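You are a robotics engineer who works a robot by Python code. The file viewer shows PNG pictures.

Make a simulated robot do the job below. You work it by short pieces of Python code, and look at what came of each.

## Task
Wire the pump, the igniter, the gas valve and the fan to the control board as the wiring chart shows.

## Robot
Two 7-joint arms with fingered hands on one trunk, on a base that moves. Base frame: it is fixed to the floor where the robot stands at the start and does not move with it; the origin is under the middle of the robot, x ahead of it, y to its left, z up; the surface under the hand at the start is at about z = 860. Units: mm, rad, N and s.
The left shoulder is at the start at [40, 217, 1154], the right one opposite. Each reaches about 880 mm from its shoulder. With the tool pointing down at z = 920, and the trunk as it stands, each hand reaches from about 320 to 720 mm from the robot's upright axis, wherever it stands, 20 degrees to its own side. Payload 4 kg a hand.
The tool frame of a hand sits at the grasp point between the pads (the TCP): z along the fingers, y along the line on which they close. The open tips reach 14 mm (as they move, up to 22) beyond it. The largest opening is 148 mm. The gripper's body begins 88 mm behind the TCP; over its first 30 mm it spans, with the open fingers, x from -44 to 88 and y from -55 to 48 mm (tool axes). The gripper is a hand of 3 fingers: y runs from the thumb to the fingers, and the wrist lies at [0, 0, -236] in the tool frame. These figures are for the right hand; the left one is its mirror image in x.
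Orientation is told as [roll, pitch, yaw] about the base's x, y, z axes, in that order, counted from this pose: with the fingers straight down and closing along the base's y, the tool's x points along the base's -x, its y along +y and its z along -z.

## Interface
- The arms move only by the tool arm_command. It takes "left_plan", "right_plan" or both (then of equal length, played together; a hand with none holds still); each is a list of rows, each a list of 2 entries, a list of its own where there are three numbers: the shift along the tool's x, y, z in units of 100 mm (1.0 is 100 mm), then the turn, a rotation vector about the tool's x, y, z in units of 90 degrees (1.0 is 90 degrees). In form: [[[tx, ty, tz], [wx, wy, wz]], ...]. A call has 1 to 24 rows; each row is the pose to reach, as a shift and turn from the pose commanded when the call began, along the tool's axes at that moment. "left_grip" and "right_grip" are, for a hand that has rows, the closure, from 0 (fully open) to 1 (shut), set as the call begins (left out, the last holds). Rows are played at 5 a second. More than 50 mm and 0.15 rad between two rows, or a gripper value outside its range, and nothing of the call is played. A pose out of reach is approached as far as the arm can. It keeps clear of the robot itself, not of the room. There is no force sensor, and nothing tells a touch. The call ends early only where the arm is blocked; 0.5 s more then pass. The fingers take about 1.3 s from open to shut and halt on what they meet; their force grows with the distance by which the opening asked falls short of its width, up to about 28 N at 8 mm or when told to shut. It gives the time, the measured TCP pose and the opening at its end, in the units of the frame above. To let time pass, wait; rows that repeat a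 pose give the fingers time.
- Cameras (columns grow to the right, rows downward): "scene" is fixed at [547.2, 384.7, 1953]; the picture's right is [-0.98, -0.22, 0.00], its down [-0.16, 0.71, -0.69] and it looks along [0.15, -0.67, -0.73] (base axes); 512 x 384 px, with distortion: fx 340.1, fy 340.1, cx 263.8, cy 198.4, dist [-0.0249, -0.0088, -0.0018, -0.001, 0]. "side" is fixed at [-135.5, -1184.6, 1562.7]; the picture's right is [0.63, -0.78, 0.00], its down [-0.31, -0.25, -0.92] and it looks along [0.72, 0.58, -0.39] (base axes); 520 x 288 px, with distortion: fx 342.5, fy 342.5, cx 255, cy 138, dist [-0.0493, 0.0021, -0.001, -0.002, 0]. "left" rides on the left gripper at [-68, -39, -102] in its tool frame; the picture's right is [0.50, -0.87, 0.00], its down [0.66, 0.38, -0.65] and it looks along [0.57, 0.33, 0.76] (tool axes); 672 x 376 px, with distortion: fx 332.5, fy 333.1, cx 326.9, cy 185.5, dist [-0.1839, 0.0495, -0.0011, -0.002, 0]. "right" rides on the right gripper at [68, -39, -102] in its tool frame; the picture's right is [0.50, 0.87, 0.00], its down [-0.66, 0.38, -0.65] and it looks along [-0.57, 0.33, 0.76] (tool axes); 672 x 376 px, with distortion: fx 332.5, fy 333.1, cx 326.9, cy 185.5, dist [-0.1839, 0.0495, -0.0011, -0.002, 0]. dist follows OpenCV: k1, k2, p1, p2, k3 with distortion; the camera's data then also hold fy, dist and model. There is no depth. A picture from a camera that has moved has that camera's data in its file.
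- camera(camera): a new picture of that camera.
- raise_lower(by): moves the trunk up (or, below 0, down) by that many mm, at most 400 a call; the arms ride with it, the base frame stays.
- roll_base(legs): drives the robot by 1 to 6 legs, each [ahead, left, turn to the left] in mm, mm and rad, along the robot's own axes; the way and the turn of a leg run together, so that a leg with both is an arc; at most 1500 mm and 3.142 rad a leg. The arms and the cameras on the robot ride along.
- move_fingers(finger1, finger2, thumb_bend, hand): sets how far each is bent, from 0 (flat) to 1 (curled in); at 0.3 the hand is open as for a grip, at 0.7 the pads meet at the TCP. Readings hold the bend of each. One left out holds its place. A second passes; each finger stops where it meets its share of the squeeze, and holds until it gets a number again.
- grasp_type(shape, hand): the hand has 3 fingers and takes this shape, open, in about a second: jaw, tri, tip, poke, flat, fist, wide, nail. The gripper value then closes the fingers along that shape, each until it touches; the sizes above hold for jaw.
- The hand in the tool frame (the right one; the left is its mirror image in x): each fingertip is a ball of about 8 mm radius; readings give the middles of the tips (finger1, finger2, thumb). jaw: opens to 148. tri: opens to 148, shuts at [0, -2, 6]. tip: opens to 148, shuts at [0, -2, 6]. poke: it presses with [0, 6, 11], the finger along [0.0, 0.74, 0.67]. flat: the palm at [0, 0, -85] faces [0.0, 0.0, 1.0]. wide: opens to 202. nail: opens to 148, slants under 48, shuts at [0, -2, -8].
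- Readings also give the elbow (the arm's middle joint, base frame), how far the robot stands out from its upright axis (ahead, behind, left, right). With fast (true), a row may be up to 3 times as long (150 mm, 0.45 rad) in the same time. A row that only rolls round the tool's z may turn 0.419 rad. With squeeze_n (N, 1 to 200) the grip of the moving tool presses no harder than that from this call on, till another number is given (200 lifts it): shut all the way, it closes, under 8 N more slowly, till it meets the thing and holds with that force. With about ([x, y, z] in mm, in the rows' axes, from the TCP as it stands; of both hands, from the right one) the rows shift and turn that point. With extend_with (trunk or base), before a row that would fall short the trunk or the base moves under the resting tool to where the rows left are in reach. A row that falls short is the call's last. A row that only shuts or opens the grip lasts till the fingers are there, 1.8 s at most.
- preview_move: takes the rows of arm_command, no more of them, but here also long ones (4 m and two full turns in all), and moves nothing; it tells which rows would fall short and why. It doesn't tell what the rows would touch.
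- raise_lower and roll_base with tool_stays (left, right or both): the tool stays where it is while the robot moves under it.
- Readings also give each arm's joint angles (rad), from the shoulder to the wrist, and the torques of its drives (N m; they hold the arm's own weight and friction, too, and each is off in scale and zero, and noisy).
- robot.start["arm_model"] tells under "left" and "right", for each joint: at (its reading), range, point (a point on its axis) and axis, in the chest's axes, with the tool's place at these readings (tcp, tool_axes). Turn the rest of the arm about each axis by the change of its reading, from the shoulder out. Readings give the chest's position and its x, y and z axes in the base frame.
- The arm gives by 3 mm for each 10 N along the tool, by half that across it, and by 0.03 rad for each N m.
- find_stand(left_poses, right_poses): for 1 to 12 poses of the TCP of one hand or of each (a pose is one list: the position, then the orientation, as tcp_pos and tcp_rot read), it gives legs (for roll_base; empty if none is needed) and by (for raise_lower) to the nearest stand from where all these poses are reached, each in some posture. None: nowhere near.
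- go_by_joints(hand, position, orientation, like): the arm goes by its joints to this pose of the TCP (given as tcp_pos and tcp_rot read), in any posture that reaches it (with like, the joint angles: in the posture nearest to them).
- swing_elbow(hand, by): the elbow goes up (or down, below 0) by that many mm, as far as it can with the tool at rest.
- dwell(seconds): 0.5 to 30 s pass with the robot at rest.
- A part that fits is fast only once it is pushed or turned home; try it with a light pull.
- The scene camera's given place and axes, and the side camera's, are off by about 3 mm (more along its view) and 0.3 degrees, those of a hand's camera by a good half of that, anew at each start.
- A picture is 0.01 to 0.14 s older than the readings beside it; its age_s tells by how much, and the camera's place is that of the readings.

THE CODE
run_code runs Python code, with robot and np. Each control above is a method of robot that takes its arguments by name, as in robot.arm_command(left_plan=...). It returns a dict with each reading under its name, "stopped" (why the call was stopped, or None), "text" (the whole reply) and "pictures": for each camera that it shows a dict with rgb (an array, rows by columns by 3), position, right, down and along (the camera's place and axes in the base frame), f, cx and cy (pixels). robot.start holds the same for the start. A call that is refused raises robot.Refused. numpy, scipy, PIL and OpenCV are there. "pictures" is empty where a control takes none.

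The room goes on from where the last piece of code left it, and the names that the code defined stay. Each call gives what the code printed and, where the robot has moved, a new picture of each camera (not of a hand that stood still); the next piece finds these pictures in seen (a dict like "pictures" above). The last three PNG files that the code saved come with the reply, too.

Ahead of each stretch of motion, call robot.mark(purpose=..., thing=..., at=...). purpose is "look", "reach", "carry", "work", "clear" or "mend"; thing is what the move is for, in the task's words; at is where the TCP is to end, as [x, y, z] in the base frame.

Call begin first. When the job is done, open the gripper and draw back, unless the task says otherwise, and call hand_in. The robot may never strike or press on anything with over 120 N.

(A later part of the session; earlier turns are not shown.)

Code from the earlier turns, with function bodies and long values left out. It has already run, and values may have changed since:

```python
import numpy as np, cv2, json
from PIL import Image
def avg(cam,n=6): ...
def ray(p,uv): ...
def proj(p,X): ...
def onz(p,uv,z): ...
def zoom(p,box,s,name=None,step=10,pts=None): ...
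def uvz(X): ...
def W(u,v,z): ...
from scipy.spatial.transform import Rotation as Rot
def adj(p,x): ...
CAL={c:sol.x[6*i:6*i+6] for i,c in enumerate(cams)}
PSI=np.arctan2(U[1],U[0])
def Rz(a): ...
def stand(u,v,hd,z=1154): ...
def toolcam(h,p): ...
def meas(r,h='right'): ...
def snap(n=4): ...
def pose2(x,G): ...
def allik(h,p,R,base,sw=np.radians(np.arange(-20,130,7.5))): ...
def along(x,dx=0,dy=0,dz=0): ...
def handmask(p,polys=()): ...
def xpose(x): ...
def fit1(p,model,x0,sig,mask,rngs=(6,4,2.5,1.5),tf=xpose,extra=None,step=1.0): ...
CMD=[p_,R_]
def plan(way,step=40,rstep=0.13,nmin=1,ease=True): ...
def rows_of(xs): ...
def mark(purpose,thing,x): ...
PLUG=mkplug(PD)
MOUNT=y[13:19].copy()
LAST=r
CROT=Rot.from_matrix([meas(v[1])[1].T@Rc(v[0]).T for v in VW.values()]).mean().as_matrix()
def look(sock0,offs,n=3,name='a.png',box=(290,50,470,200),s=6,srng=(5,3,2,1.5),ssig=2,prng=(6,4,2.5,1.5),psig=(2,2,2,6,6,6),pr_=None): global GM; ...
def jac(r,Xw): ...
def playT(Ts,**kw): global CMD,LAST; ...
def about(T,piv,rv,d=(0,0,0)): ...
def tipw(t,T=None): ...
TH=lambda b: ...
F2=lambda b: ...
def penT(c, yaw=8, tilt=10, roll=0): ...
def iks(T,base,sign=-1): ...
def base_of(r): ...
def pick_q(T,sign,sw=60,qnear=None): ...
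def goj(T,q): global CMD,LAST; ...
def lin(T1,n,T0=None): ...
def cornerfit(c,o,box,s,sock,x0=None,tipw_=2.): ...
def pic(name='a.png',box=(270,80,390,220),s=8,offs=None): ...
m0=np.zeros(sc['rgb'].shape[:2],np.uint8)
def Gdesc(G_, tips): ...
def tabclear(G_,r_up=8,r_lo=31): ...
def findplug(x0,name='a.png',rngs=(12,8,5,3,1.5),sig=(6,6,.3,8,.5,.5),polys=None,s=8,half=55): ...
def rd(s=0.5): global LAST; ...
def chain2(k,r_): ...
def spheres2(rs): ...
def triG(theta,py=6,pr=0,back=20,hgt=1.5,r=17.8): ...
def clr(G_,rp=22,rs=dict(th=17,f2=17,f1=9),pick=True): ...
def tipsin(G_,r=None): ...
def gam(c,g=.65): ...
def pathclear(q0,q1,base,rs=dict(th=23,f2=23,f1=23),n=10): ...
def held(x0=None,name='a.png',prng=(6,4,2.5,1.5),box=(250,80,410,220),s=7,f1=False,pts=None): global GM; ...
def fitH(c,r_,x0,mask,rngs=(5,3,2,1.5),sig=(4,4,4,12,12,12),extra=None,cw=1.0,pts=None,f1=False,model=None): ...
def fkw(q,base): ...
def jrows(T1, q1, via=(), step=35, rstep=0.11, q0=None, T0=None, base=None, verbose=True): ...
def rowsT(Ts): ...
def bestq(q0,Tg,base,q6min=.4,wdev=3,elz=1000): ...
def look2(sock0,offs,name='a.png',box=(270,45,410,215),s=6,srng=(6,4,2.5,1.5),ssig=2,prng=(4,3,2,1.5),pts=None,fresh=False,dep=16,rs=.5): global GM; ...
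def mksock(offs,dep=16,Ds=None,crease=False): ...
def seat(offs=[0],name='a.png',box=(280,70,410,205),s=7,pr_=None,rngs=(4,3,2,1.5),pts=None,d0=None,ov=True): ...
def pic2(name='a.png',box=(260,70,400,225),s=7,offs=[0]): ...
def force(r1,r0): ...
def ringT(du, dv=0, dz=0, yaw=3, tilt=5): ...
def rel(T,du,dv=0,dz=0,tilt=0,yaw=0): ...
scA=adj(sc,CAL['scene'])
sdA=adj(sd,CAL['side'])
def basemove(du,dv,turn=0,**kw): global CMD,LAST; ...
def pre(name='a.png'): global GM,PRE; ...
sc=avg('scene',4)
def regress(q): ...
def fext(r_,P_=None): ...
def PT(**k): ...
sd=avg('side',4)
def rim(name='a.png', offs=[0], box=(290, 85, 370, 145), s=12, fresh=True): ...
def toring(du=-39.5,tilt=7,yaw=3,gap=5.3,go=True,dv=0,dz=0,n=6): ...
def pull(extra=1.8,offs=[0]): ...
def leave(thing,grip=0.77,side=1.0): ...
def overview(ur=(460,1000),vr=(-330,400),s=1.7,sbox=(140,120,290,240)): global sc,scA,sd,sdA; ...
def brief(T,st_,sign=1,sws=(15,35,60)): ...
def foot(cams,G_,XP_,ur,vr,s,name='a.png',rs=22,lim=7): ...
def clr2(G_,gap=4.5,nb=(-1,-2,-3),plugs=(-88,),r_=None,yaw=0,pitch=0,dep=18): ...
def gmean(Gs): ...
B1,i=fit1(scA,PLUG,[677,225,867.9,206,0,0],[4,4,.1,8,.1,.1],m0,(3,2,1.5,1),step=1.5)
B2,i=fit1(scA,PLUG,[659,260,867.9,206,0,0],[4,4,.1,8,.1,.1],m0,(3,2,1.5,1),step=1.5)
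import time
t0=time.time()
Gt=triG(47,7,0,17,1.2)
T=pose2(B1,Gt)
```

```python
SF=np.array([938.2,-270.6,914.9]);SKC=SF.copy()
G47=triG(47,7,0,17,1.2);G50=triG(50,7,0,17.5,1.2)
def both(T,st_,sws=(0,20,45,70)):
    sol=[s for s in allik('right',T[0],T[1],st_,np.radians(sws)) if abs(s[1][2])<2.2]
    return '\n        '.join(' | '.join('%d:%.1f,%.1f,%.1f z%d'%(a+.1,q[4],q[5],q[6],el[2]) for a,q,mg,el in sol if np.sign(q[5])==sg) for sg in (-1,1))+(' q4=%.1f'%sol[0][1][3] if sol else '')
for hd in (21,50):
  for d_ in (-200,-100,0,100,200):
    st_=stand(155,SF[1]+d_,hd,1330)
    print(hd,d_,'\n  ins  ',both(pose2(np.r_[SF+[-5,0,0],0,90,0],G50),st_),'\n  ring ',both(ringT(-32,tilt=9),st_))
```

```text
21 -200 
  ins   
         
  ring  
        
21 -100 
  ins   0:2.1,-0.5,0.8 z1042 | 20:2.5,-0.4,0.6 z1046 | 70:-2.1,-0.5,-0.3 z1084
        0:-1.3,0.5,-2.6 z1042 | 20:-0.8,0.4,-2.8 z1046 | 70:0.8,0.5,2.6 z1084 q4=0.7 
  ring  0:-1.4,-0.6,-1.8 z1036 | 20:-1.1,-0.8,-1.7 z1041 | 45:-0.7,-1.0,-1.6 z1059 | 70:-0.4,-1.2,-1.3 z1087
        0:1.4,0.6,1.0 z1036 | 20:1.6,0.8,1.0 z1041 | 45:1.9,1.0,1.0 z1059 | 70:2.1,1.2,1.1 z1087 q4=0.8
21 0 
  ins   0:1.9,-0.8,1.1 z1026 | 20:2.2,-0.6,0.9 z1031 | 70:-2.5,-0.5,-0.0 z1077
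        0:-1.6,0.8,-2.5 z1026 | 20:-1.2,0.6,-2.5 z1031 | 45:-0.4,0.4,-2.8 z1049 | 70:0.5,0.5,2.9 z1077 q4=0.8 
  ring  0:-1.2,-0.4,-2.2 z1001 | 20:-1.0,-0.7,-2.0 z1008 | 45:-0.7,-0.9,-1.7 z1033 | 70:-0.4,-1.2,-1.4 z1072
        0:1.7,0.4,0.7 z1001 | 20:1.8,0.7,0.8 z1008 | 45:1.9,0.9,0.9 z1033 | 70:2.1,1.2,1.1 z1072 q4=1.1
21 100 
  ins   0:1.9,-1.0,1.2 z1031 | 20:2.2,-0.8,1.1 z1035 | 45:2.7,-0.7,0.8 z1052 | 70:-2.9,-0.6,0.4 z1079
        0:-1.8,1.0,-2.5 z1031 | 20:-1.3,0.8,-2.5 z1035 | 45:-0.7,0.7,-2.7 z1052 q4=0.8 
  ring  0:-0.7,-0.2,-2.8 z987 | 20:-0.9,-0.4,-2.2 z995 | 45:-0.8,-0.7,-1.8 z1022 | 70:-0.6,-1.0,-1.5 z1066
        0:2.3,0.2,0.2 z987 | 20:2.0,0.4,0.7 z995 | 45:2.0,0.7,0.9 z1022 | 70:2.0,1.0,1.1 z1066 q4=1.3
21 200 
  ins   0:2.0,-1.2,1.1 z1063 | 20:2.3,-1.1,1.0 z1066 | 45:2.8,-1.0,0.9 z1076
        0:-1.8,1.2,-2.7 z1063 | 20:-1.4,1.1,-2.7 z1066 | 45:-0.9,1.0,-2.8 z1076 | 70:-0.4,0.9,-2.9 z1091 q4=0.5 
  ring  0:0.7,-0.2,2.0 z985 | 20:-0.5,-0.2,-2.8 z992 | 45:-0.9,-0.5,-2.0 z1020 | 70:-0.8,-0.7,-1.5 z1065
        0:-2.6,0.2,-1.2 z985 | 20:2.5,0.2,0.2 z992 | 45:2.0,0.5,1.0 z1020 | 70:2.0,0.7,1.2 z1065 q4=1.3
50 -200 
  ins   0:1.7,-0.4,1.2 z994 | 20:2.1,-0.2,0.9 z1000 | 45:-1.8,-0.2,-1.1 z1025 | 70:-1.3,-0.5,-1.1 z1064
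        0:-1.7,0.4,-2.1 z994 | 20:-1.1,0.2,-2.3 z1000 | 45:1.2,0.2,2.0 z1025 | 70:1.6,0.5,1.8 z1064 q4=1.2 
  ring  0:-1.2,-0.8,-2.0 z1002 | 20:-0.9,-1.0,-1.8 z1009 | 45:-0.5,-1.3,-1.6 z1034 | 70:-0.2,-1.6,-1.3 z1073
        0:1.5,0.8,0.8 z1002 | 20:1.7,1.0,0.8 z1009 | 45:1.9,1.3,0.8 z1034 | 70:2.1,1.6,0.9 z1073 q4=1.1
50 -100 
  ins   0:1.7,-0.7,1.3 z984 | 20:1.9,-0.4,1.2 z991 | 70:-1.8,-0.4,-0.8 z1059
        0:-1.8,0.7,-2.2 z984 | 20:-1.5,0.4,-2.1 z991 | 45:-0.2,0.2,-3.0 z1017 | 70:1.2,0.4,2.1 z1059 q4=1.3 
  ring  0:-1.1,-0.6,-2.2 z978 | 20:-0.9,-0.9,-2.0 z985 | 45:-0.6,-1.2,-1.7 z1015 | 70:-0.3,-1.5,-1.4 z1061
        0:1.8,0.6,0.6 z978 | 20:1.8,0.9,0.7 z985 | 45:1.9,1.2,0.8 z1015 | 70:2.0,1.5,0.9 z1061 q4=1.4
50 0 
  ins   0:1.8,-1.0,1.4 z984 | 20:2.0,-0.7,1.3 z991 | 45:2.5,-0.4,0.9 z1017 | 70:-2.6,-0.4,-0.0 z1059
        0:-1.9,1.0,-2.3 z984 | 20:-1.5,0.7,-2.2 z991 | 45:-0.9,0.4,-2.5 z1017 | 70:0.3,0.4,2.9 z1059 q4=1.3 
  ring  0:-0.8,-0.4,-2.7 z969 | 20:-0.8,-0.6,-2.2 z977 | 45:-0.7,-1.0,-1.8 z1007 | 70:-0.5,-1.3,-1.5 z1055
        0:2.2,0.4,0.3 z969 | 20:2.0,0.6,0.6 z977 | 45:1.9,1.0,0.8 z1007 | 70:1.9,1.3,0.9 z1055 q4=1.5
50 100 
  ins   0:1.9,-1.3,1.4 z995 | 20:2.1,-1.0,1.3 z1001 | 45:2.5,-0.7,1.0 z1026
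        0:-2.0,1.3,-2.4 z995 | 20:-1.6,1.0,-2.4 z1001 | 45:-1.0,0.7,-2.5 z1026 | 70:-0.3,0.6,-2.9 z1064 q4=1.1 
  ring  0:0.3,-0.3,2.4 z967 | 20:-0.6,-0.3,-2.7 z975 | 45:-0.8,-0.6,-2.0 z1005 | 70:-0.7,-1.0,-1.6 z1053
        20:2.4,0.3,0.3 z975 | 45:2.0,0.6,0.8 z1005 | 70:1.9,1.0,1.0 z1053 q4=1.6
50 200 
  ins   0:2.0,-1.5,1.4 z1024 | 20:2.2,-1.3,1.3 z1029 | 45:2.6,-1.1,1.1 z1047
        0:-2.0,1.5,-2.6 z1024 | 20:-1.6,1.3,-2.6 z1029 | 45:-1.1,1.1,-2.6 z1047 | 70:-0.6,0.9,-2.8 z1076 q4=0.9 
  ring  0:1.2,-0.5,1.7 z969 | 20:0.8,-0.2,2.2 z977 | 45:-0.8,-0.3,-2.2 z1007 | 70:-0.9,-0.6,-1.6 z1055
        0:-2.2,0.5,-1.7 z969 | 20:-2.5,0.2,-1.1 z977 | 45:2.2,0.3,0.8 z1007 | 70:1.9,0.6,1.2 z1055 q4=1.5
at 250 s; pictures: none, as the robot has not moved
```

```python
def neg(T,st_,sws=(0,15,30)):
    sol=[s for s in allik('right',T[0],T[1],st_,np.radians(sws)) if abs(s[1][2])<2.2 and s[1][5]<0]
    return ' | '.join('%d:%.1f,%.1f,%.1f z%d'%(a+.1,q[4],q[5],q[6],el[2]) for a,q,mg,el in sol)+(' q4=%.1f'%sol[0][1][3] if sol else '')
for hd,z_ in ((50,1330),(50,1280),(70,1330),(70,1280)):
  for d_ in (200,260,320):
    st_=stand(150,SF[1]+d_,hd,z_)
    print(hd,z_,d_,'\n  ins  ',neg(pose2(np.r_[SF+[-5,0,0],0,90,0],G50),st_),'\n  ring3 ',neg(ringT(-32,tilt=9),st_),'\n  ring12',neg(ringT(-32,tilt=7,yaw=12),st_))
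```

```text
50 1330 200 
  ins   0:2.0,-1.5,1.4 z1028 | 15:2.2,-1.3,1.3 z1030 | 30:2.4,-1.2,1.2 z1038 q4=0.8 
  ring3  0:1.2,-0.5,1.7 z970 | 15:0.9,-0.3,2.0 z974 | 30:0.1,-0.2,2.9 z987 q4=1.5 
  ring12 0:1.5,-0.7,1.4 z973 | 15:1.6,-0.5,1.4 z977 | 30:1.7,-0.3,1.3 z990 q4=1.4
50 1330 260 
  ins   0:2.0,-1.6,1.2 z1075 | 15:2.3,-1.5,1.2 z1076 | 30:2.5,-1.5,1.1 z1079 q4=0.4 
  ring3  0:1.4,-0.6,1.5 z974 | 15:1.4,-0.4,1.6 z979 | 30:1.3,-0.2,1.8 z992 q4=1.4 
  ring12 0:1.7,-0.9,1.4 z981 | 15:1.8,-0.7,1.3 z985 | 30:2.0,-0.5,1.2 z997 q4=1.3
50 1330 320 
  ins    
  ring3  0:1.5,-0.8,1.4 z984 | 15:1.6,-0.6,1.4 z988 | 30:1.7,-0.4,1.4 z1000 q4=1.3 
  ring12 0:1.7,-1.0,1.3 z994 | 15:1.9,-0.8,1.3 z998 | 30:2.1,-0.6,1.2 z1009 q4=1.2
50 1280 200 
  ins   0:1.9,-1.5,1.6 z969 | 15:2.1,-1.3,1.5 z973 | 30:2.2,-1.1,1.4 z984 q4=1.1 
  ring3  0:0.9,-0.6,2.0 z920 | 15:0.7,-0.4,2.4 z925 | 30:0.2,-0.4,3.0 z941 q4=1.7 
  ring12 0:1.3,-0.8,1.7 z923 | 15:1.3,-0.6,1.8 z928 | 30:1.2,-0.3,2.0 z943 q4=1.6
50 1280 260 
  ins   0:2.0,-1.6,1.5 z997 | 15:2.2,-1.5,1.5 z1000 | 30:2.4,-1.3,1.4 z1009 | 30:2.4,-1.3,1.4 z1009 q4=0.9 
  ring3  0:1.2,-0.7,1.8 z925 | 15:1.1,-0.5,2.0 z930 | 30:0.8,-0.3,2.4 z945 q4=1.6 
  ring12 0:1.5,-0.9,1.6 z930 | 15:1.5,-0.7,1.7 z935 | 30:1.6,-0.5,1.7 z950 q4=1.5
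50 1280 320 
  ins   0:2.1,-1.7,1.3 z1065 | 15:2.3,-1.7,1.3 z1066 | 30:2.5,-1.6,1.2 z1068 | 30:2.5,-1.6,1.2 z1068 q4=0.3 
  ring3  0:1.3,-0.8,1.7 z933 | 15:1.3,-0.6,1.8 z938 | 30:1.3,-0.4,1.9 z953 q4=1.5 
  ring12 0:1.6,-1.1,1.6 z942 | 15:1.7,-0.8,1.6 z947 | 30:1.8,-0.6,1.5 z961 q4=1.4
70 1330 200 
  ins   0:2.0,-1.7,1.3 z1053 | 0:2.0,-1.7,1.3 z1053 | 15:2.2,-1.6,1.3 z1055 | 30:2.5,-1.5,1.2 z1060 q4=0.6 
  ring3  0:1.4,-0.7,1.5 z971 | 15:1.4,-0.5,1.6 z975 | 30:1.4,-0.3,1.7 z988 q4=1.5 
  ring12 0:1.7,-1.0,1.4 z976 | 15:1.8,-0.7,1.4 z981 | 30:1.9,-0.5,1.3 z993 q4=1.4
70 1330 260 
  ins    
  ring3  0:1.5,-0.9,1.5 z979 | 15:1.6,-0.6,1.5 z983 | 30:1.7,-0.4,1.4 z996 q4=1.4 
  ring12 0:1.8,-1.1,1.4 z989 | 15:1.9,-0.9,1.3 z993 | 30:2.1,-0.7,1.2 z1004 q4=1.2
70 1330 320 
  ins    
  ring3  0:1.7,-1.0,1.4 z994 | 15:1.8,-0.8,1.4 z998 | 30:2.0,-0.6,1.3 z1009 q4=1.2 
  ring12 0:1.8,-1.2,1.3 z1011 | 15:2.0,-1.0,1.2 z1014 | 30:2.2,-0.9,1.1 z1024 q4=1.0
70 1280 200 
  ins   0:2.0,-1.7,1.6 z986 | 15:2.2,-1.5,1.5 z990 | 30:2.3,-1.4,1.4 z999 q4=0.9 
  ring3  0:1.2,-0.8,1.8 z921 | 15:1.1,-0.6,2.0 z926 | 30:0.9,-0.4,2.2 z942 q4=1.7 
  ring12 0:1.5,-1.0,1.7 z926 | 15:1.6,-0.8,1.7 z931 | 30:1.6,-0.5,1.7 z946 q4=1.6
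70 1280 260 
  ins   0:2.1,-1.8,1.4 z1038 | 0:2.1,-1.8,1.4 z1038 | 15:2.3,-1.7,1.4 z1039 | 15:2.3,-1.7,1.4 z1039 | 30:2.5,-1.6,1.3 z1044 | 30:2.5,-1.6,1.3 z1044 q4=0.5 
  ring3  0:1.4,-0.9,1.7 z929 | 15:1.4,-0.7,1.8 z934 | 30:1.4,-0.5,1.9 z949 q4=1.6 
  ring12 0:1.6,-1.1,1.6 z938 | 15:1.7,-0.9,1.6 z942 | 30:1.8,-0.7,1.5 z957 q4=1.4
70 1280 320 
  ins    
  ring3  0:1.5,-1.0,1.6 z943 | 15:1.6,-0.8,1.6 z948 | 30:1.7,-0.6,1.6 z962 q4=1.4 
  ring12 0:1.7,-1.2,1.5 z957 | 15:1.9,-1.0,1.5 z961 | 30:2.0,-0.8,1.4 z974 q4=1.2
at 250 s; pictures: none, as the robot has not moved
```

```python
T=pose2(B1,G47);print('wrist',uvz(T[0]-236*T[1][:,2]).round(),'G50',uvz(pose2(B1,G50)[0]-236*pose2(B1,G50)[1][:,2]).round())
for hd in (50,60,70):
    for v_ in (200,260,320,380,440):
        st_=stand(155,v_,hd,1330);sol=allik('right',T[0],T[1],st_,np.radians([45,75,90,105,120,135]))
        sol=[s for s in sol if abs(s[1][2])<2.5 and s[1][5]<0]
        if sol: print(v_,hd,' | '.join('%d:%.1f,%.1f,%.1f m%.1f'%(a+.1,q[4],q[5],q[6],mg) for a,q,mg,el in sol),'q',sol[-2][1][:4].round(1))
# pump face from the two fixed cameras
def tri(obs):
    A=np.zeros((3,3));b=np.zeros(3)
    for c_,uv in obs:
        o,d=ray(c_,uv);d=d/np.linalg.norm(d);M=np.eye(3)-np.outer(d,d);A+=M;b+=M@o
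    return uvz(np.linalg.solve(A,b))
print('pump screw',tri([(scA,(167.8,268.5)),(sdA,(226.9,119.8))]),'brass top',tri([(scA,(146.3,244.5)),(sdA,(240.5,103))]))
```

```text
wrist [ 854.  291. 1041.] G50 [ 863.  294. 1031.]
200 50 75:2.6,-2.6,-0.5 m0.3 | 90:2.6,-2.4,-0.7 m0.2 | 105:2.7,-2.2,-0.9 m0.1 q [ 0.9  0.8 -1.3  0.8]
260 50 75:2.6,-2.7,-0.5 m0.2 | 90:2.6,-2.4,-0.7 m0.3 | 105:2.7,-2.2,-0.9 m0.2 | 120:2.8,-2.0,-1.0 m0.1 q [ 0.9  0.9 -1.5  0.9]
320 50 75:2.6,-2.8,-0.4 m0.1 | 90:2.5,-2.4,-0.7 m0.3 | 105:2.6,-2.2,-0.9 m0.3 | 120:2.7,-2.0,-1.1 m0.2 | 135:2.8,-1.8,-1.2 m0.0 q [ 1.   1.  -1.8  1. ]
380 50 90:2.5,-2.5,-0.8 m0.3 | 105:2.5,-2.2,-1.0 m0.3 | 120:2.6,-2.0,-1.1 m0.2 | 135:2.7,-1.8,-1.3 m0.1 q [ 0.9  1.2 -1.6  1.1]
440 50 90:2.5,-2.5,-0.8 m0.3 | 105:2.5,-2.3,-1.0 m0.4 | 120:2.6,-2.0,-1.2 m0.3 | 135:2.7,-1.8,-1.4 m0.2 q [ 0.7  1.2 -1.4  1.1]
200 60 75:2.6,-2.6,-0.4 m0.3 | 90:2.6,-2.3,-0.7 m0.3 | 105:2.7,-2.1,-0.8 m0.2 | 120:2.8,-1.9,-1.0 m0.1 q [ 0.8  1.  -1.3  1. ]
260 60 75:2.6,-2.7,-0.4 m0.1 | 90:2.6,-2.4,-0.7 m0.3 | 105:2.6,-2.1,-0.9 m0.3 | 120:2.7,-1.9,-1.0 m0.2 | 135:2.8,-1.7,-1.2 m0.0 q [ 0.9  1.2 -1.6  1.1]
320 60 75:2.7,-2.8,-0.4 m0.0 | 90:2.5,-2.4,-0.7 m0.3 | 105:2.5,-2.2,-0.9 m0.3 | 120:2.6,-1.9,-1.1 m0.2 | 135:2.7,-1.7,-1.2 m0.1 q [ 0.6  1.3 -1.3  1.2]
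380 60 90:2.5,-2.5,-0.7 m0.4 | 105:2.5,-2.2,-1.0 m0.4 | 120:2.6,-2.0,-1.1 m0.3 | 135:2.7,-1.8,-1.3 m0.2 q [ 0.2  1.3 -0.9  1.2]
440 60 90:2.4,-2.6,-0.8 m0.3 | 105:2.4,-2.3,-1.0 m0.4 | 120:2.5,-2.0,-1.2 m0.4 | 135:2.6,-1.8,-1.4 m0.3 q [-0.2  1.3 -0.5  1.1]
200 70 75:2.6,-2.7,-0.4 m0.2 | 90:2.6,-2.3,-0.6 m0.3 | 105:2.6,-2.1,-0.8 m0.3 | 120:2.7,-1.9,-1.0 m0.2 | 135:2.8,-1.7,-1.2 m0.0 q [ 0.6  1.3 -1.3  1.1]
260 70 75:2.6,-2.8,-0.3 m0.1 | 90:2.5,-2.4,-0.7 m0.3 | 105:2.5,-2.1,-0.9 m0.3 | 120:2.6,-1.9,-1.0 m0.2 | 135:2.7,-1.7,-1.2 m0.1 q [ 0.1  1.3 -0.9  1.2]
320 70 90:2.5,-2.5,-0.7 m0.4 | 105:2.5,-2.2,-0.9 m0.4 | 120:2.6,-1.9,-1.1 m0.3 | 135:2.7,-1.7,-1.3 m0.2 q [-0.4  1.3 -0.3  1.2]
380 70 90:2.5,-2.5,-0.8 m0.3 | 105:2.4,-2.2,-1.0 m0.4 | 120:2.5,-2.0,-1.2 m0.4 | 135:2.6,-1.8,-1.3 m0.3 q [-0.7  1.3  0.   1.2]
440 70 90:2.4,-2.6,-0.9 m0.3 | 105:2.4,-2.3,-1.1 m0.3 | 120:2.4,-2.0,-1.3 m0.3 | 135:2.5,-1.8,-1.4 m0.2 q [-0.9  1.2  0.2  1.2]
pump screw [ 952.76  246.15 1004.68] brass top [1026.38  244.95 1077.37]
at 250 s; pictures: none, as the robot has not moved
```

```python
zoom(sd,(40,20,240,200),6,'a.png',step=20)
for uv in [(97,97),(158,90),(76,53)]: print(uv,uvz(onz(sdA,uv,860)).round())
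Image.fromarray(cv2.resize(sc['rgb'],None,fx=2.5,fy=2.5,interpolation=cv2.INTER_CUBIC)).save('b.png')
```

```text
(97, 97) [ 498. 1529.  860.]
(158, 90) [ 945. 1500.  860.]
(76, 53) [ 509. 3886.  860.]
at 250 s; pictures: a.png, b.png
```

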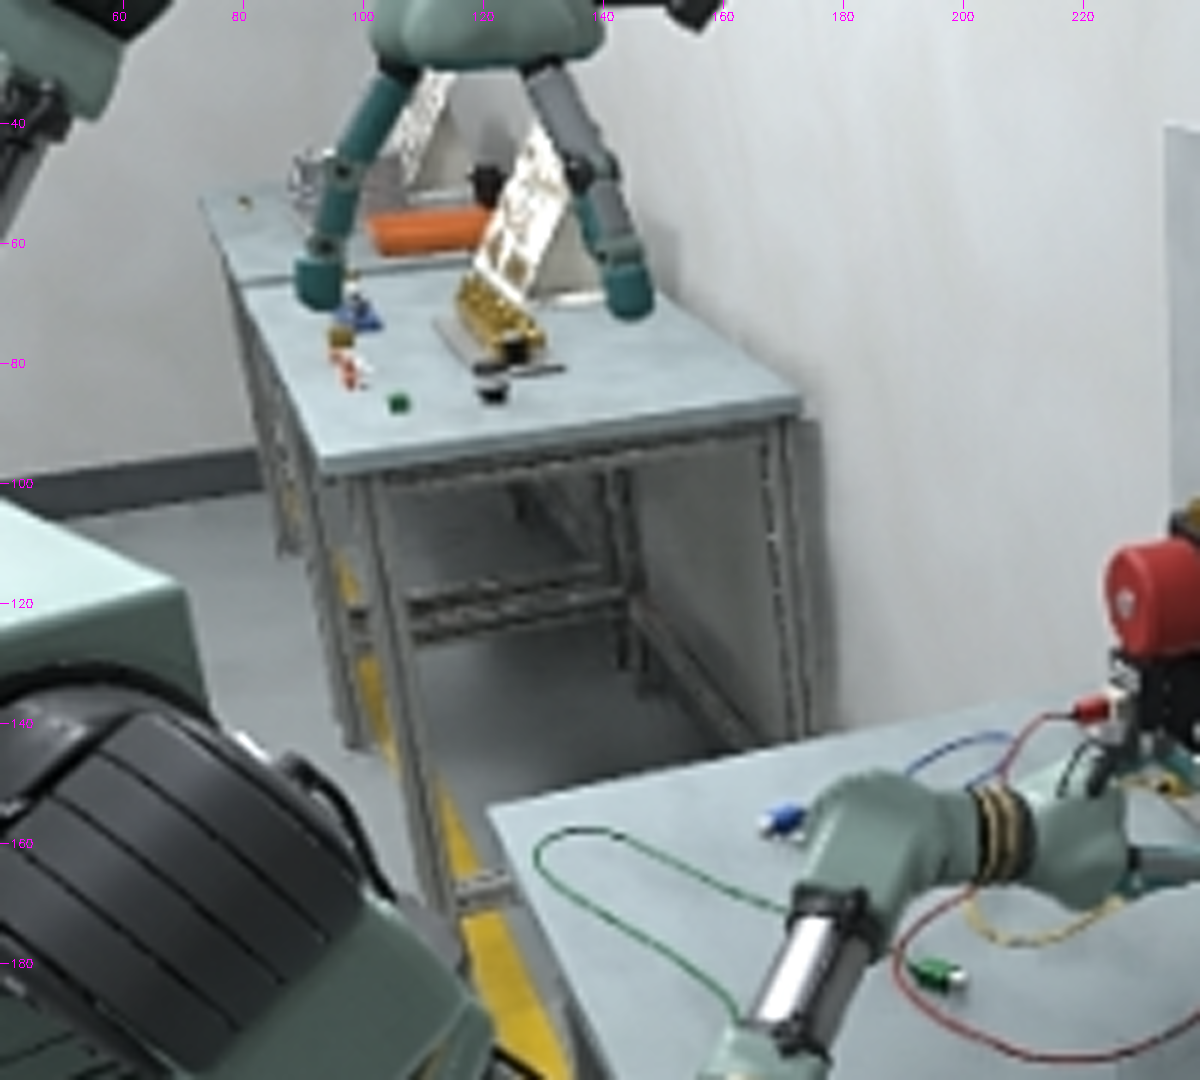

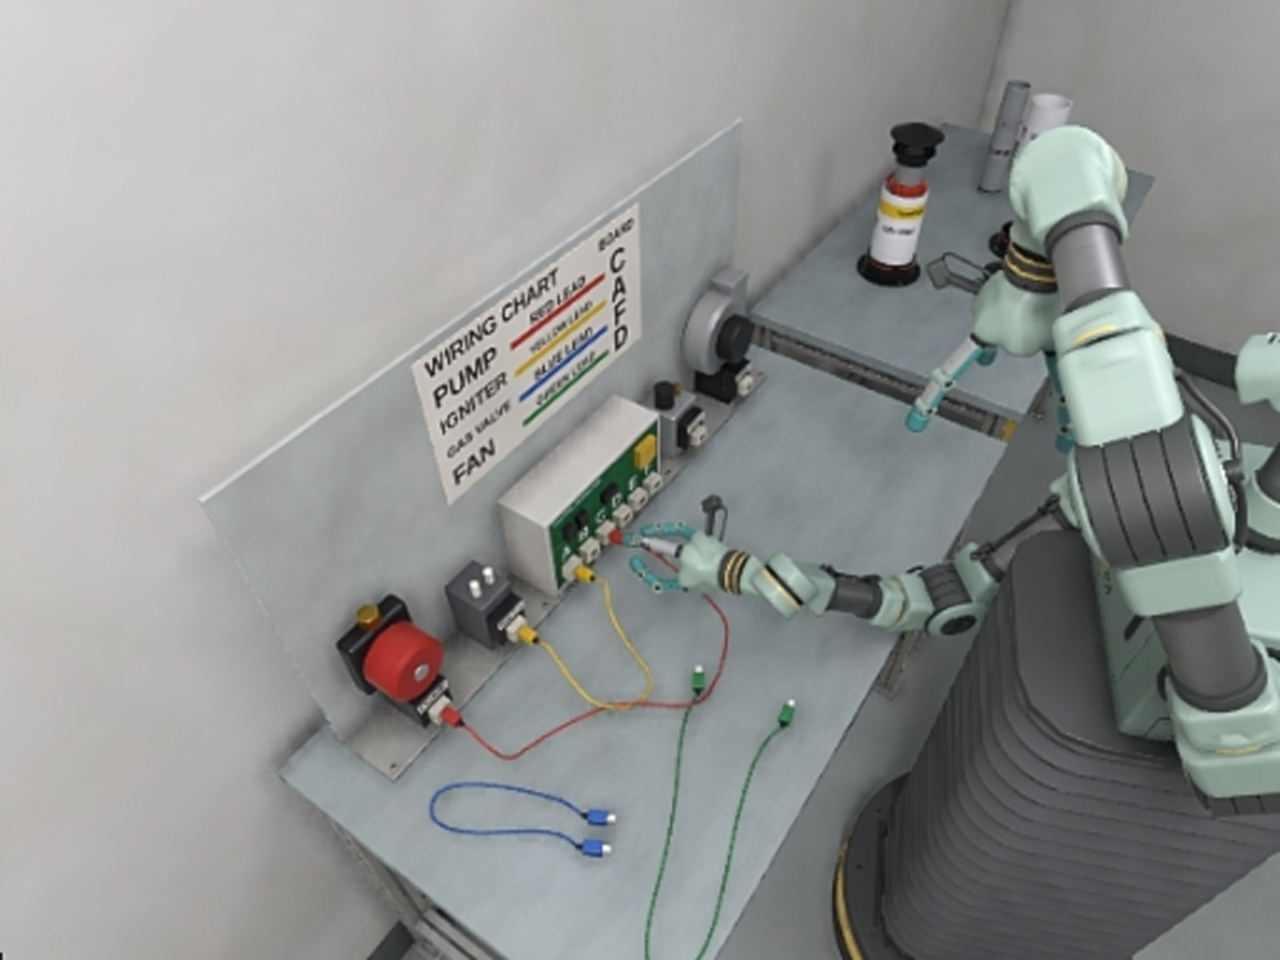

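```python
def arcleg(d,hd,turn):
    t=np.radians(turn);v=(Rz(-hd)@W(d[0],d[1],0))[:2]
    if abs(t)>1e-4: v=np.linalg.solve(np.array([[np.sin(t),-(1-np.cos(t))],[1-np.cos(t),np.sin(t)]])/t,v)
    return [float(v[0]),float(v[1]),float(t)]
def bpos(): b=base_of(LAST);return np.r_[uvz(np.r_[b[:2],0])[:2],np.degrees(b[2]-PSI),b[3]]
def drive(way,**kw):
    # way: list of (u,v,heading); the arm rides along
    global LAST,CMD
    b=bpos();legs=[];p=b[:3].copy()
    for w in way: legs.append(arcleg(np.array(w[:2])-p[:2],PSI+np.radians(p[2]),w[2]-p[2]));p=np.array(w,float)
    r=robot.roll_base(legs=legs,**kw);LAST=r;CMD=list(meas(r));print('base',r['stopped'],bpos(),'tcp',uvz(CMD[0]).round(),'t',r['time_s']);return r
def trunk(dz,**kw):
    global LAST,CMD
    r=robot.raise_lower(by=float(dz),**kw);LAST=r;CMD=list(meas(r));print('trunk',r['stopped'],bpos(),'tcp',uvz(CMD[0]).round(),'t',r['time_s']);return r
G=G47;GM=None;XP=B1.copy();YAW=XP[3];hov=along(XP,-12,0,42)
mark('reach','first plug of the blue lead',hov)
trunk(95)
drive([(130,15,39)])
```

```text
trunk None [ 157.92 -244.49   21.41 1326.6 ] tcp [ 854. -104. 1070.] t 251.4
base None [ 128.1    13.46   39.55 1326.7 ] tcp [ 746.  364. 1072.] t 254.2
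at 254 s; pictures: scene, right, left, side
```

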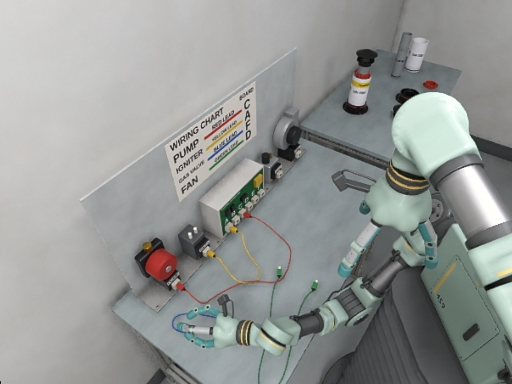

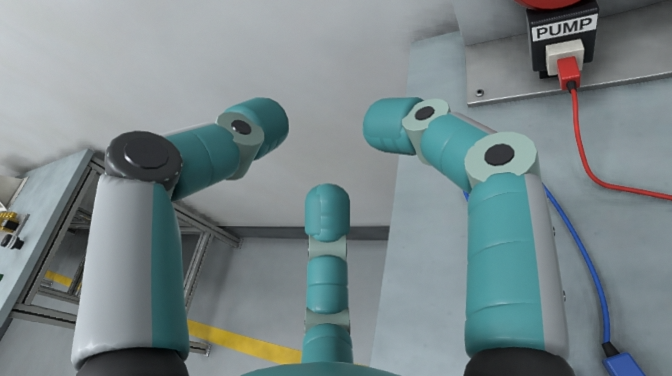

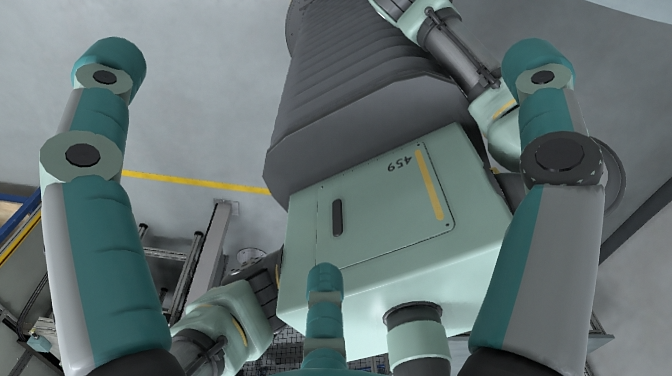

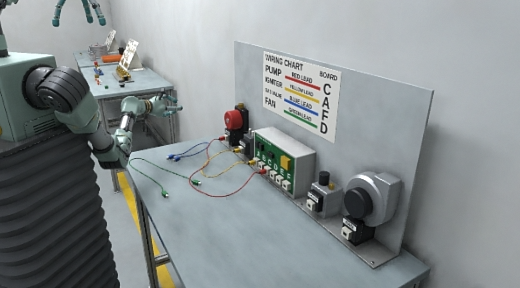

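```python
def solq(T,st_,sign,sw,qn=None):
    sol=[s for s in allik('right',T[0],T[1],st_,np.radians([sw])) if np.sign(s[1][5])==sign and abs(s[1][2])<2.4]
    qn=np.array(LAST['right_joint angles']) if qn is None else qn
    return min(sol,key=lambda s:np.abs(s[1][:3]-qn[:3]).sum()) if sol else None
q0=np.array(LAST['right_joint angles']);print(q0)
for w in [(152,290,57),(152,250,60)]:
    st_=stand(*w,1327)
    for hv in [along(XP,-12,0,42),along(XP,-12,0,110)]:
        s_=solq(pose2(hv,G),st_,-1,108);print(w,hv[:3],s_);pathclear(q0,s_[1],st_,n=8)
```

```text
[ 0.51 -0.16 -0.35  1.52  2.    1.17 -0.07]
(152, 290, 57) [689.25 230.85 909.9 ] (np.float64(108.0), array([ 0.81,  1.21, -1.32,  1.16,  2.7 , -2.18, -0.83]), np.float64(0.16021967844692542), array([ 695.63, -138.9 , 1225.48]))
  tcp [ 634.  810. 1076.] low 172 f20 umax 662 f11 elbow [ 410.  410. 1029.]
  tcp [ 633.  844. 1123.] low 190 wrist umax 666 f11 elbow [ 466.  389. 1031.]
  tcp [ 603.  860. 1128.] low 167 wrist umax 630 f11 elbow [ 519.  363. 1041.]
  tcp [ 570.  845. 1091.] low 147 wrist umax 645 wrist elbow [ 569.  332. 1058.]
  tcp [ 555.  789. 1025.] low 126 th0 umax 702 wrist elbow [ 612.  297. 1083.]
  tcp [567. 692. 955.] low 60 th1 umax 763 wrist elbow [ 648.  258. 1113.]
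  tcp [604. 559. 906.] low 16 th1 umax 823 wrist elbow [ 675.  216. 1148.]
  tcp [654. 403. 893.] low 10 th2 umax 878 wrist elbow [ 692.  171. 1186.]
  tcp [703. 238. 922.] low 41 th2 umax 923 wrist elbow [ 699.  124. 1226.]
(152, 290, 57) [689.25 230.85 977.9 ] (np.float64(108.0), array([ 1.06,  1.32, -1.51,  1.32,  2.84, -2.26, -0.69]), np.float64(0.02086120882864817), array([ 693.28, -159.77, 1272.22]))
  tcp [ 634.  810. 1076.] low 172 f20 umax 662 f11 elbow [ 410.  410. 1029.]
  tcp [ 627.  850. 1150.] low 206 wrist umax 661 f11 elbow [ 475.  394. 1038.]
  tcp [ 588.  867. 1174.] low 198 wrist umax 617 f10 elbow [ 536.  371. 1056.]
  tcp [ 549.  849. 1147.] low 190 wrist umax 648 wrist elbow [ 591.  342. 1083.]
  tcp [ 537.  791. 1086.] low 185 th0 umax 708 wrist elbow [ 638.  306. 1117.]
  tcp [ 558.  691. 1020.] low 125 th1 umax 771 wrist elbow [ 674.  263. 1155.]
  tcp [605. 557. 976.] low 86 th1 umax 832 wrist elbow [ 698.  214. 1195.]
  tcp [658. 402. 966.] low 83 th2 umax 884 wrist elbow [ 708.  160. 1235.]
  tcp [703. 238. 990.] low 109 th2 umax 923 wrist elbow [ 704.  104. 1272.]
(152, 250, 60) [689.25 230.85 909.9 ] (np.float64(108.0), array([ 0.82,  1.2 , -1.34,  1.15,  2.72, -2.15, -0.81]), np.float64(0.14006397449033026), array([ 700.55, -149.44, 1225.2 ]))
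  tcp [ 606.  794. 1076.] low 172 f20 umax 636 f11 elbow [ 403.  383. 1029.]
  tcp [ 603.  829. 1122.] low 191 wrist umax 637 f11 elbow [ 460.  366. 1031.]
  tcp [ 572.  844. 1128.] low 168 wrist umax 601 f10 elbow [ 515.  343. 1041.]
  tcp [ 541.  828. 1092.] low 148 wrist umax 627 wrist elbow [ 566.  316. 1059.]
  tcp [ 529.  773. 1027.] low 128 th0 umax 686 wrist elbow [ 611.  284. 1084.]
  tcp [546. 679. 958.] low 64 th1 umax 750 wrist elbow [ 649.  247. 1114.]
  tcp [590. 550. 909.] low 19 th1 umax 814 wrist elbow [ 678.  206. 1148.]
  tcp [646. 399. 895.] low 12 th2 umax 873 wrist elbow [ 698.  162. 1186.]
  tcp [703. 238. 922.] low 41 th2 umax 923 wrist elbow [ 707.  116. 1225.]
(152, 250, 60) [689.25 230.85 977.9 ] (np.float64(108.0), array([ 1.07,  1.31, -1.52,  1.31,  2.85, -2.23, -0.67]), np.float64(0.007859979648596305), array([ 699.42, -170.59, 1271.94]))
  tcp [ 606.  794. 1076.] low 172 f20 umax 636 f11 elbow [ 403.  383. 1029.]
  tcp [ 597.  835. 1149.] low 207 wrist umax 632 f11 elbow [ 469.  371. 1038.]
  tcp [ 557.  850. 1174.] low 198 wrist umax 589 f10 elbow [ 531.  353. 1057.]
  tcp [ 520.  831. 1148.] low 191 wrist umax 629 wrist elbow [ 587.  327. 1084.]
  tcp [ 511.  774. 1088.] low 187 wrist umax 691 wrist elbow [ 636.  293. 1118.]
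  tcp [ 538.  677. 1023.] low 129 th1 umax 757 wrist elbow [ 674.  253. 1156.]
  tcp [591. 548. 979.] low 89 th1 umax 821 wrist elbow [ 701.  205. 1196.]
  tcp [651. 398. 968.] low 85 th2 umax 879 wrist elbow [ 714.  152. 1236.]
  tcp [703. 238. 990.] low 109 th2 umax 923 wrist elbow [ 714.   96. 1272.]
at 254 s; pictures: none, as the robot has not moved
```

```python
p0,_=snap(1)
def camat(T):
    q=toolcam('right',p0);Rr=T[1]@Rot.from_rotvec(MOUNT[3:]).as_matrix()@CROT
    q['position']=T[0]+T[1]@(np.array([68,-39,-102.])+MOUNT[:3]);q['right'],q['down'],q['along']=Rr.T;return q
im=p0['rgb'].copy()
for k,(dx,dy,dz) in enumerate([(-12,0,42),(-12,0,65),(-25,0,55),(-15,-15,55),(0,-10,60),(-15,12,60)]):
    c_=camat(pose2(along(XP,dx,dy,dz),G));t,R=xpose(XP)
    P_=proj(c_,[t+R@np.array(a) for a in [(10,0,5),(0,7.7,7.8),(-25,7.7,7.8),(-25,-7.7,7.8),(0,-7.7,7.8)]])
    cv2.polylines(im,[P_.astype(np.int32)],True,(255,255,0),1);cv2.putText(im,str(k),tuple(P_[0].astype(int)),0,.4,(255,0,0),1)
Image.fromarray(cv2.resize(im,None,fx=2,fy=2)).save('a.png')
for w in [(152,350,57),(152,420,57),(152,420,50),(152,480,52)]:
    st_=stand(*w,1327)
    for hv in [XP,along(XP,-12,0,60)]:
        print(w,hv[2],[ (sw,solq(pose2(hv,G),st_,-1,sw)[1].round(1).tolist()) for sw in (90,105,120) if solq(pose2(hv,G),st_,-1,sw) is not None])
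```

```text
(152, 350, 57) 867.9002530657189 [(90, [0.2, 1.1, -0.4, 1.1, 2.5, -2.5, -0.7]), (105, [0.3, 1.2, -0.8, 1.1, 2.5, -2.2, -0.9]), (120, [0.7, 1.3, -1.4, 1.1, 2.6, -2.0, -1.1])]
(152, 350, 57) 927.9002530657189 [(90, [0.2, 1.2, -0.4, 1.3, 2.8, -2.6, -0.5]), (105, [0.4, 1.3, -0.9, 1.3, 2.7, -2.3, -0.8]), (120, [1.0, 1.4, -1.6, 1.3, 2.7, -2.0, -1.0])]
(152, 420, 57) 867.9002530657189 [(90, [-0.1, 1.1, -0.1, 1.1, 2.5, -2.6, -0.8]), (105, [-0.0, 1.2, -0.4, 1.1, 2.5, -2.3, -1.0]), (120, [0.2, 1.3, -0.9, 1.1, 2.5, -2.0, -1.2])]
(152, 420, 57) 927.9002530657189 [(90, [-0.2, 1.2, -0.0, 1.3, 2.8, -2.8, -0.5]), (105, [-0.1, 1.3, -0.3, 1.3, 2.6, -2.4, -0.9]), (120, [0.3, 1.4, -1.0, 1.3, 2.7, -2.1, -1.1])]
(152, 420, 50) 867.9002530657189 [(90, [0.3, 1.1, -0.6, 1.1, 2.5, -2.5, -0.8]), (105, [0.5, 1.2, -1.0, 1.1, 2.5, -2.3, -1.0]), (120, [0.8, 1.2, -1.5, 1.1, 2.6, -2.0, -1.2])]
(152, 420, 50) 927.9002530657189 [(90, [0.3, 1.2, -0.6, 1.2, 2.8, -2.7, -0.5]), (105, [0.6, 1.3, -1.0, 1.2, 2.7, -2.4, -0.9]), (120, [1.1, 1.3, -1.7, 1.2, 2.7, -2.1, -1.1])]
(152, 480, 52) 867.9002530657189 [(90, [-0.0, 1.1, -0.2, 1.0, 2.4, -2.6, -0.9]), (105, [0.1, 1.2, -0.6, 1.0, 2.4, -2.3, -1.1]), (120, [0.4, 1.3, -1.0, 1.0, 2.5, -2.1, -1.3])]
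(152, 480, 52) 927.9002530657189 [(90, [-0.1, 1.2, -0.1, 1.2, 2.8, -2.8, -0.6]), (105, [0.0, 1.3, -0.5, 1.2, 2.6, -2.4, -0.9]), (120, [0.5, 1.4, -1.2, 1.2, 2.6, -2.2, -1.2])]
at 254 s; pictures: a.png
```

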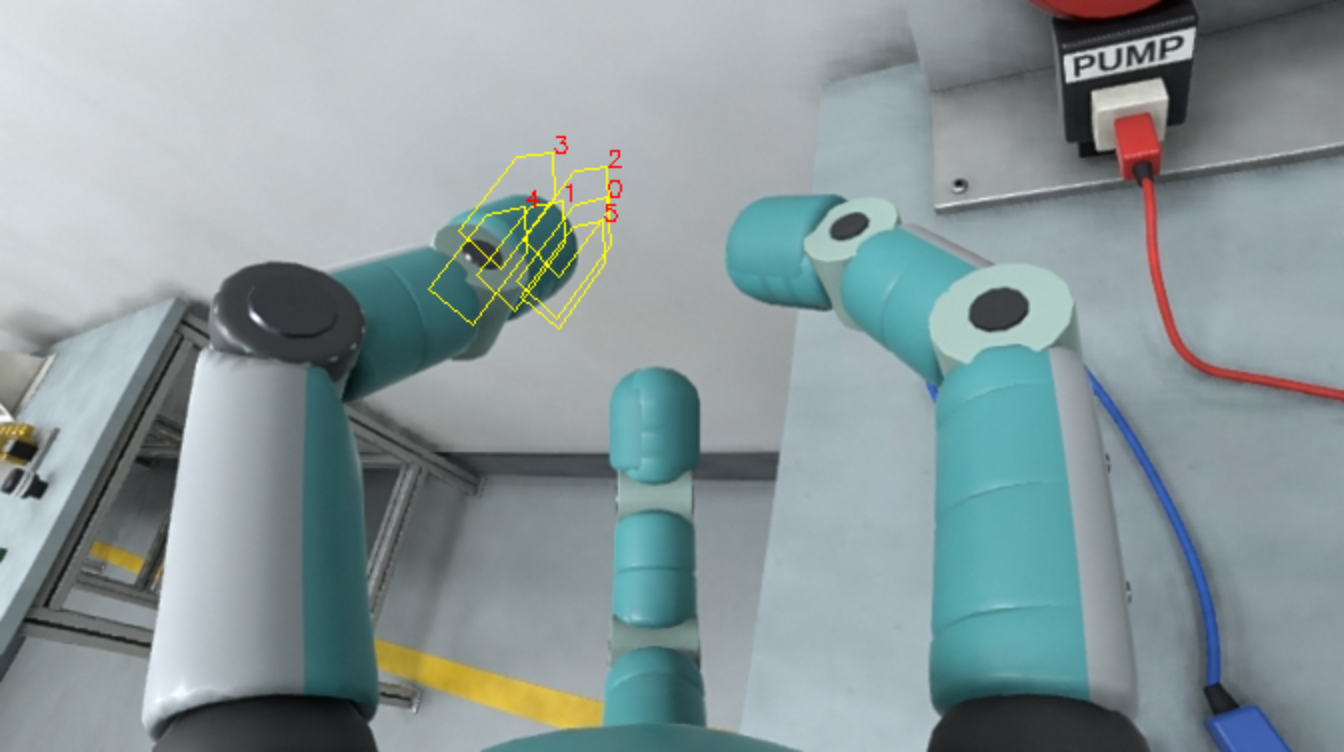

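```python
hov=along(XP,-22,-32,58)
mark('reach','first plug of the blue lead',hov)
drive([(140,200,49),(152,365,57)])
st_=base_of(LAST);q0=np.array(LAST['right_joint angles'])
s_=solq(pose2(hov,G),st_,-1,110);print(s_);pathclear(q0,s_[1],st_,n=10)
c_=camat(pose2(hov,G));print(proj(c_,[W(*B1[:3]),W(*B2[:3])]))
```

```text
base None [ 151.91  366.29   57.23 1325.7 ] tcp [ 634.  888. 1071.] t 257.8
(np.float64(110.0), array([ 0.64,  1.33, -1.17,  1.28,  2.69, -2.18, -0.84]), np.float64(0.1678462551509079), array([ 702.01, -103.14, 1242.72]))
  tcp [ 633.  887. 1075.] low 170 f20 umax 661 f11 elbow [ 410.  487. 1028.]
  tcp [ 645.  907. 1108.] low 187 f20 umax 677 f11 elbow [ 456.  464. 1025.]
  tcp [ 634.  918. 1121.] low 167 wrist umax 664 f11 elbow [ 501.  438. 1029.]
  tcp [ 612.  914. 1107.] low 149 wrist umax 645 f20 elbow [ 543.  409. 1038.]
  tcp [ 591.  888. 1069.] low 134 wrist umax 671 wrist elbow [ 582.  377. 1054.]
  tcp [ 579.  837. 1018.] low 118 th0 umax 718 wrist elbow [ 616.  342. 1075.]
  tcp [583. 758. 964.] low 68 th0 umax 764 wrist elbow [ 644.  307. 1101.]
  tcp [601. 656. 921.] low 28 th1 umax 809 wrist elbow [ 666.  270. 1132.]
  tcp [630. 535. 899.] low 12 th1 umax 851 wrist elbow [ 682.  233. 1166.]
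  tcp [664. 404. 904.] low 21 th2 umax 888 wrist elbow [ 690.  196. 1203.]
  tcp [697. 271. 938.] low 57 th2 umax 918 wrist elbow [ 691.  160. 1243.]
[[245.42  59.02]
 [291.23 108.75]]
at 258 s; pictures: scene, right, left, side
```

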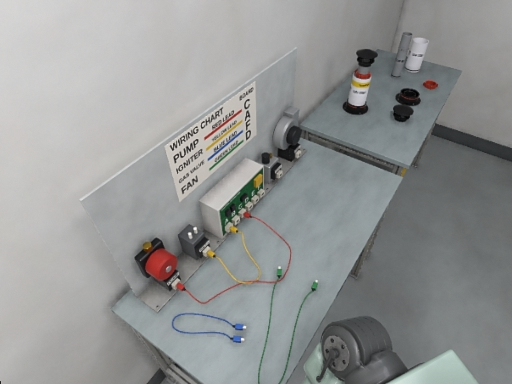

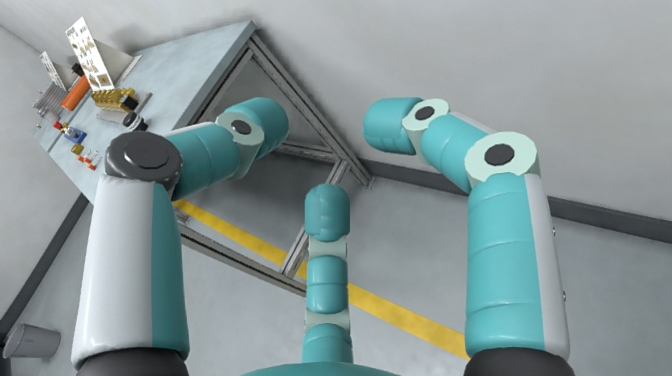

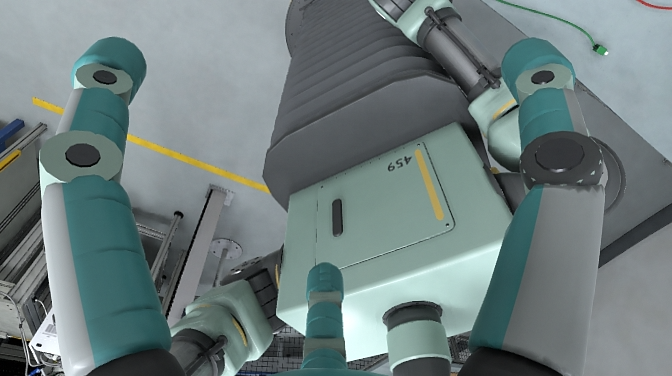

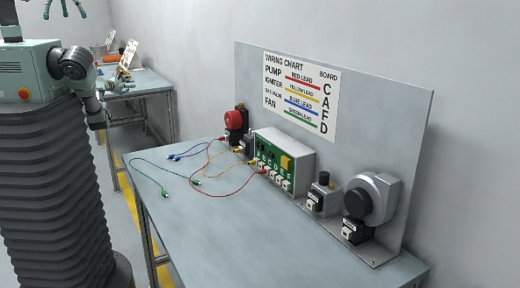

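```python
sc=avg('scene',6);scA=adj(sc,CAL['scene']);SC_CLEAR=scA
hov=along(XP,-22,-32,68);Th=pose2(hov,G);s_=solq(Th,st_,-1,112);print(s_)
mark('reach','first plug of the blue lead',hov)
goj(Th,s_[1])
rd();x,c=findplug(XP,polys=[],half=70,s=7)
x2,i=fit1(c,PLUG,B2,(6,6,.3,8,.5,.5),handmask(c,[]),(8,5,3,1.5),step=.6);print(x2,i['n'],i['rms'])
```

```text
(np.float64(112.0), array([ 0.75,  1.35, -1.3 ,  1.3 ,  2.72, -2.15, -0.85]), np.float64(0.14486335009751317), array([ 704.06, -104.79, 1254.75]))
goj None cmd-meas [0.39 0.63 0.6 ] q [0.693, 1.354, -1.222, 1.321, 2.709, -2.159, -0.831] elbow [ 693.  154. 1257.] tips [[21.7, 12.6, 5.9], [-21.2, 13.2, 5.9], [0.0, -26.4, 6.2]] t 263.7
bend [0.61, 0.61, 0.61] tips [[21.7, 12.6, 5.9], [-21.2, 13.2, 5.9], [0.0, -26.4, 6.2]] gap 44.9 t 264.2
plug [ 678.87  225.08  868.09 -153.49    1.38   -0.47] 170 0.23
[ 660.3   260.69  867.83 -150.95   -0.11   -0.19] 74 0.24
at 264 s; pictures: scene, right, side, a.png
```

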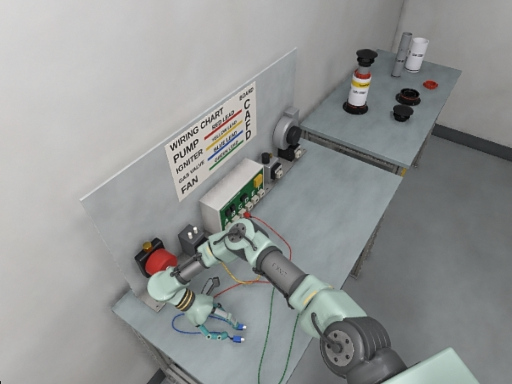

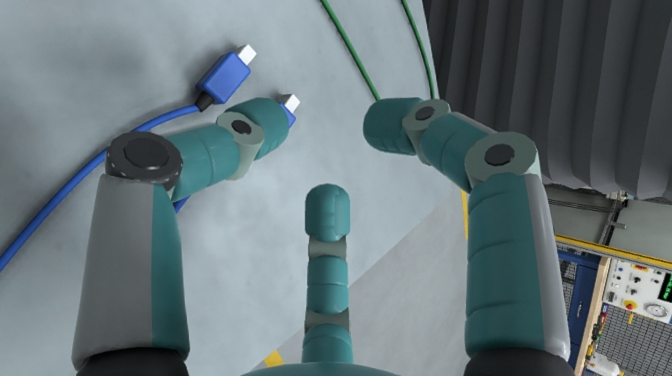

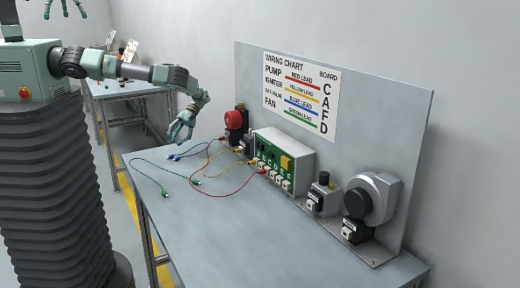

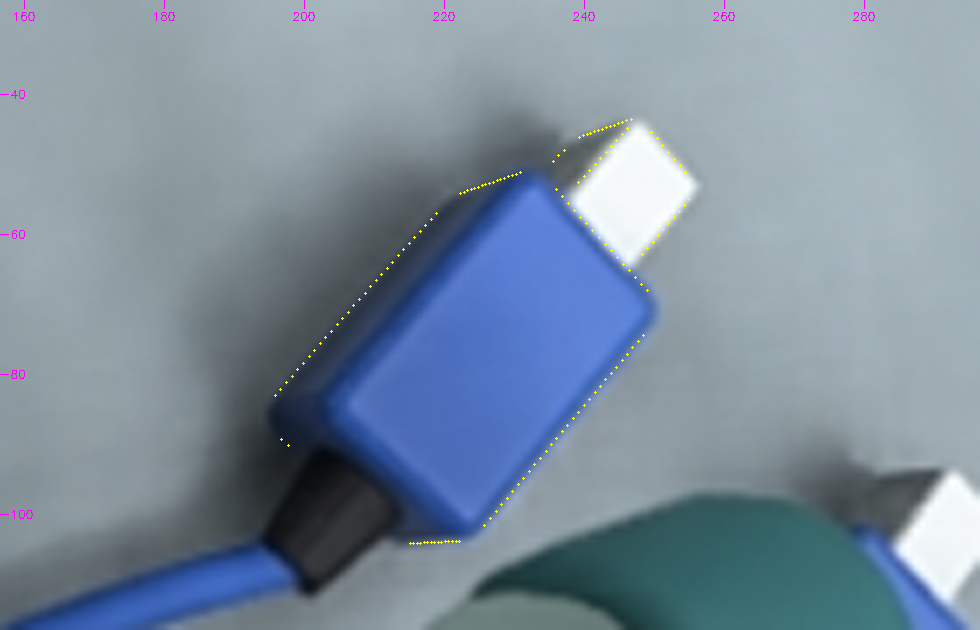

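```python
XP=np.array([678.9,225.1,867.9,-153.4,0,0]);G=triG(48,7,0,18,1.2);YAW=XP[3]
clr(G,rp=22);clr(G,rp=20)
foot([c,scA],G,XP,(640,790),(170,310),5)
xs_=plan([along(XP,-8,-6,30),along(XP,-2,0,10),XP],step=18)
r=robot.preview_move(right_plan=rows_of(xs_));print(r['text'],len(xs_))
```

```text
{'tab': '-0.5 th2', 'twL': '-7.2 th1', 'twR': '-1.4 f21', 'own': '3.0 f22', 'TAB': '9.1 f20', 'WR': 18, 'OWNH': '-2.0 f12', 'HOUS': '-7.3 f11', 'BRD': '10.7 f11', 'P88': '-7.9 f10'}
{'tab': '0.3 th2', 'twL': '-6.6 th1', 'twR': '-0.8 f21', 'own': '1.4 f22', 'TAB': '9.1 f20', 'WR': 18, 'OWNH': '-2.0 f12', 'HOUS': '-7.3 f11', 'BRD': '10.7 f11', 'P88': '-7.9 f10'}
f21 [706.8 277.1 875.2] 6.4 | f21 [703.1 273.9 872.5] 3.8 | f21 [699.4 270.8 869.8] 1.3 | f22 [699.4 270.8 869.8] 1.3 | f22 [697.8 267.6 869.4] 1.0 | f22 [696.2 264.4 869. ] 0.7 | f22 [694.6 261.2 868.7] 0.4 | f22 [693.1 258.  868.3] 0.1 | f22 [691.5 254.8 867.9] -0.2 | f22 [689.9 251.6 867.5] -0.5 | th1 [731.9 206.5 875.2] 6.4 | th1 [727.  206.7 872.5] 3.8 | th1 [722.2 206.8 869.8] 1.3 | th2 [722.2 206.8 869.8] 1.3 | th2 [718.9 208.3 869.4] 1.0 | th2 [715.7 209.7 869. ] 0.7 | th2 [712.4 211.2 868.7] 0.4 | th2 [709.2 212.7 868.3] 0.1 | th2 [706.  214.2 867.9] -0.2 | th2 [702.7 215.7 867.5] -0.5 | every row is in reach
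right fingertips at the last pose, as now bent (base frame): [[709.0, -35.0, 895.0], [735.0, -14.0, 867.0], [734.0, -58.0, 866.0]] 7
at 264 s; pictures: scene, side, a.png
```

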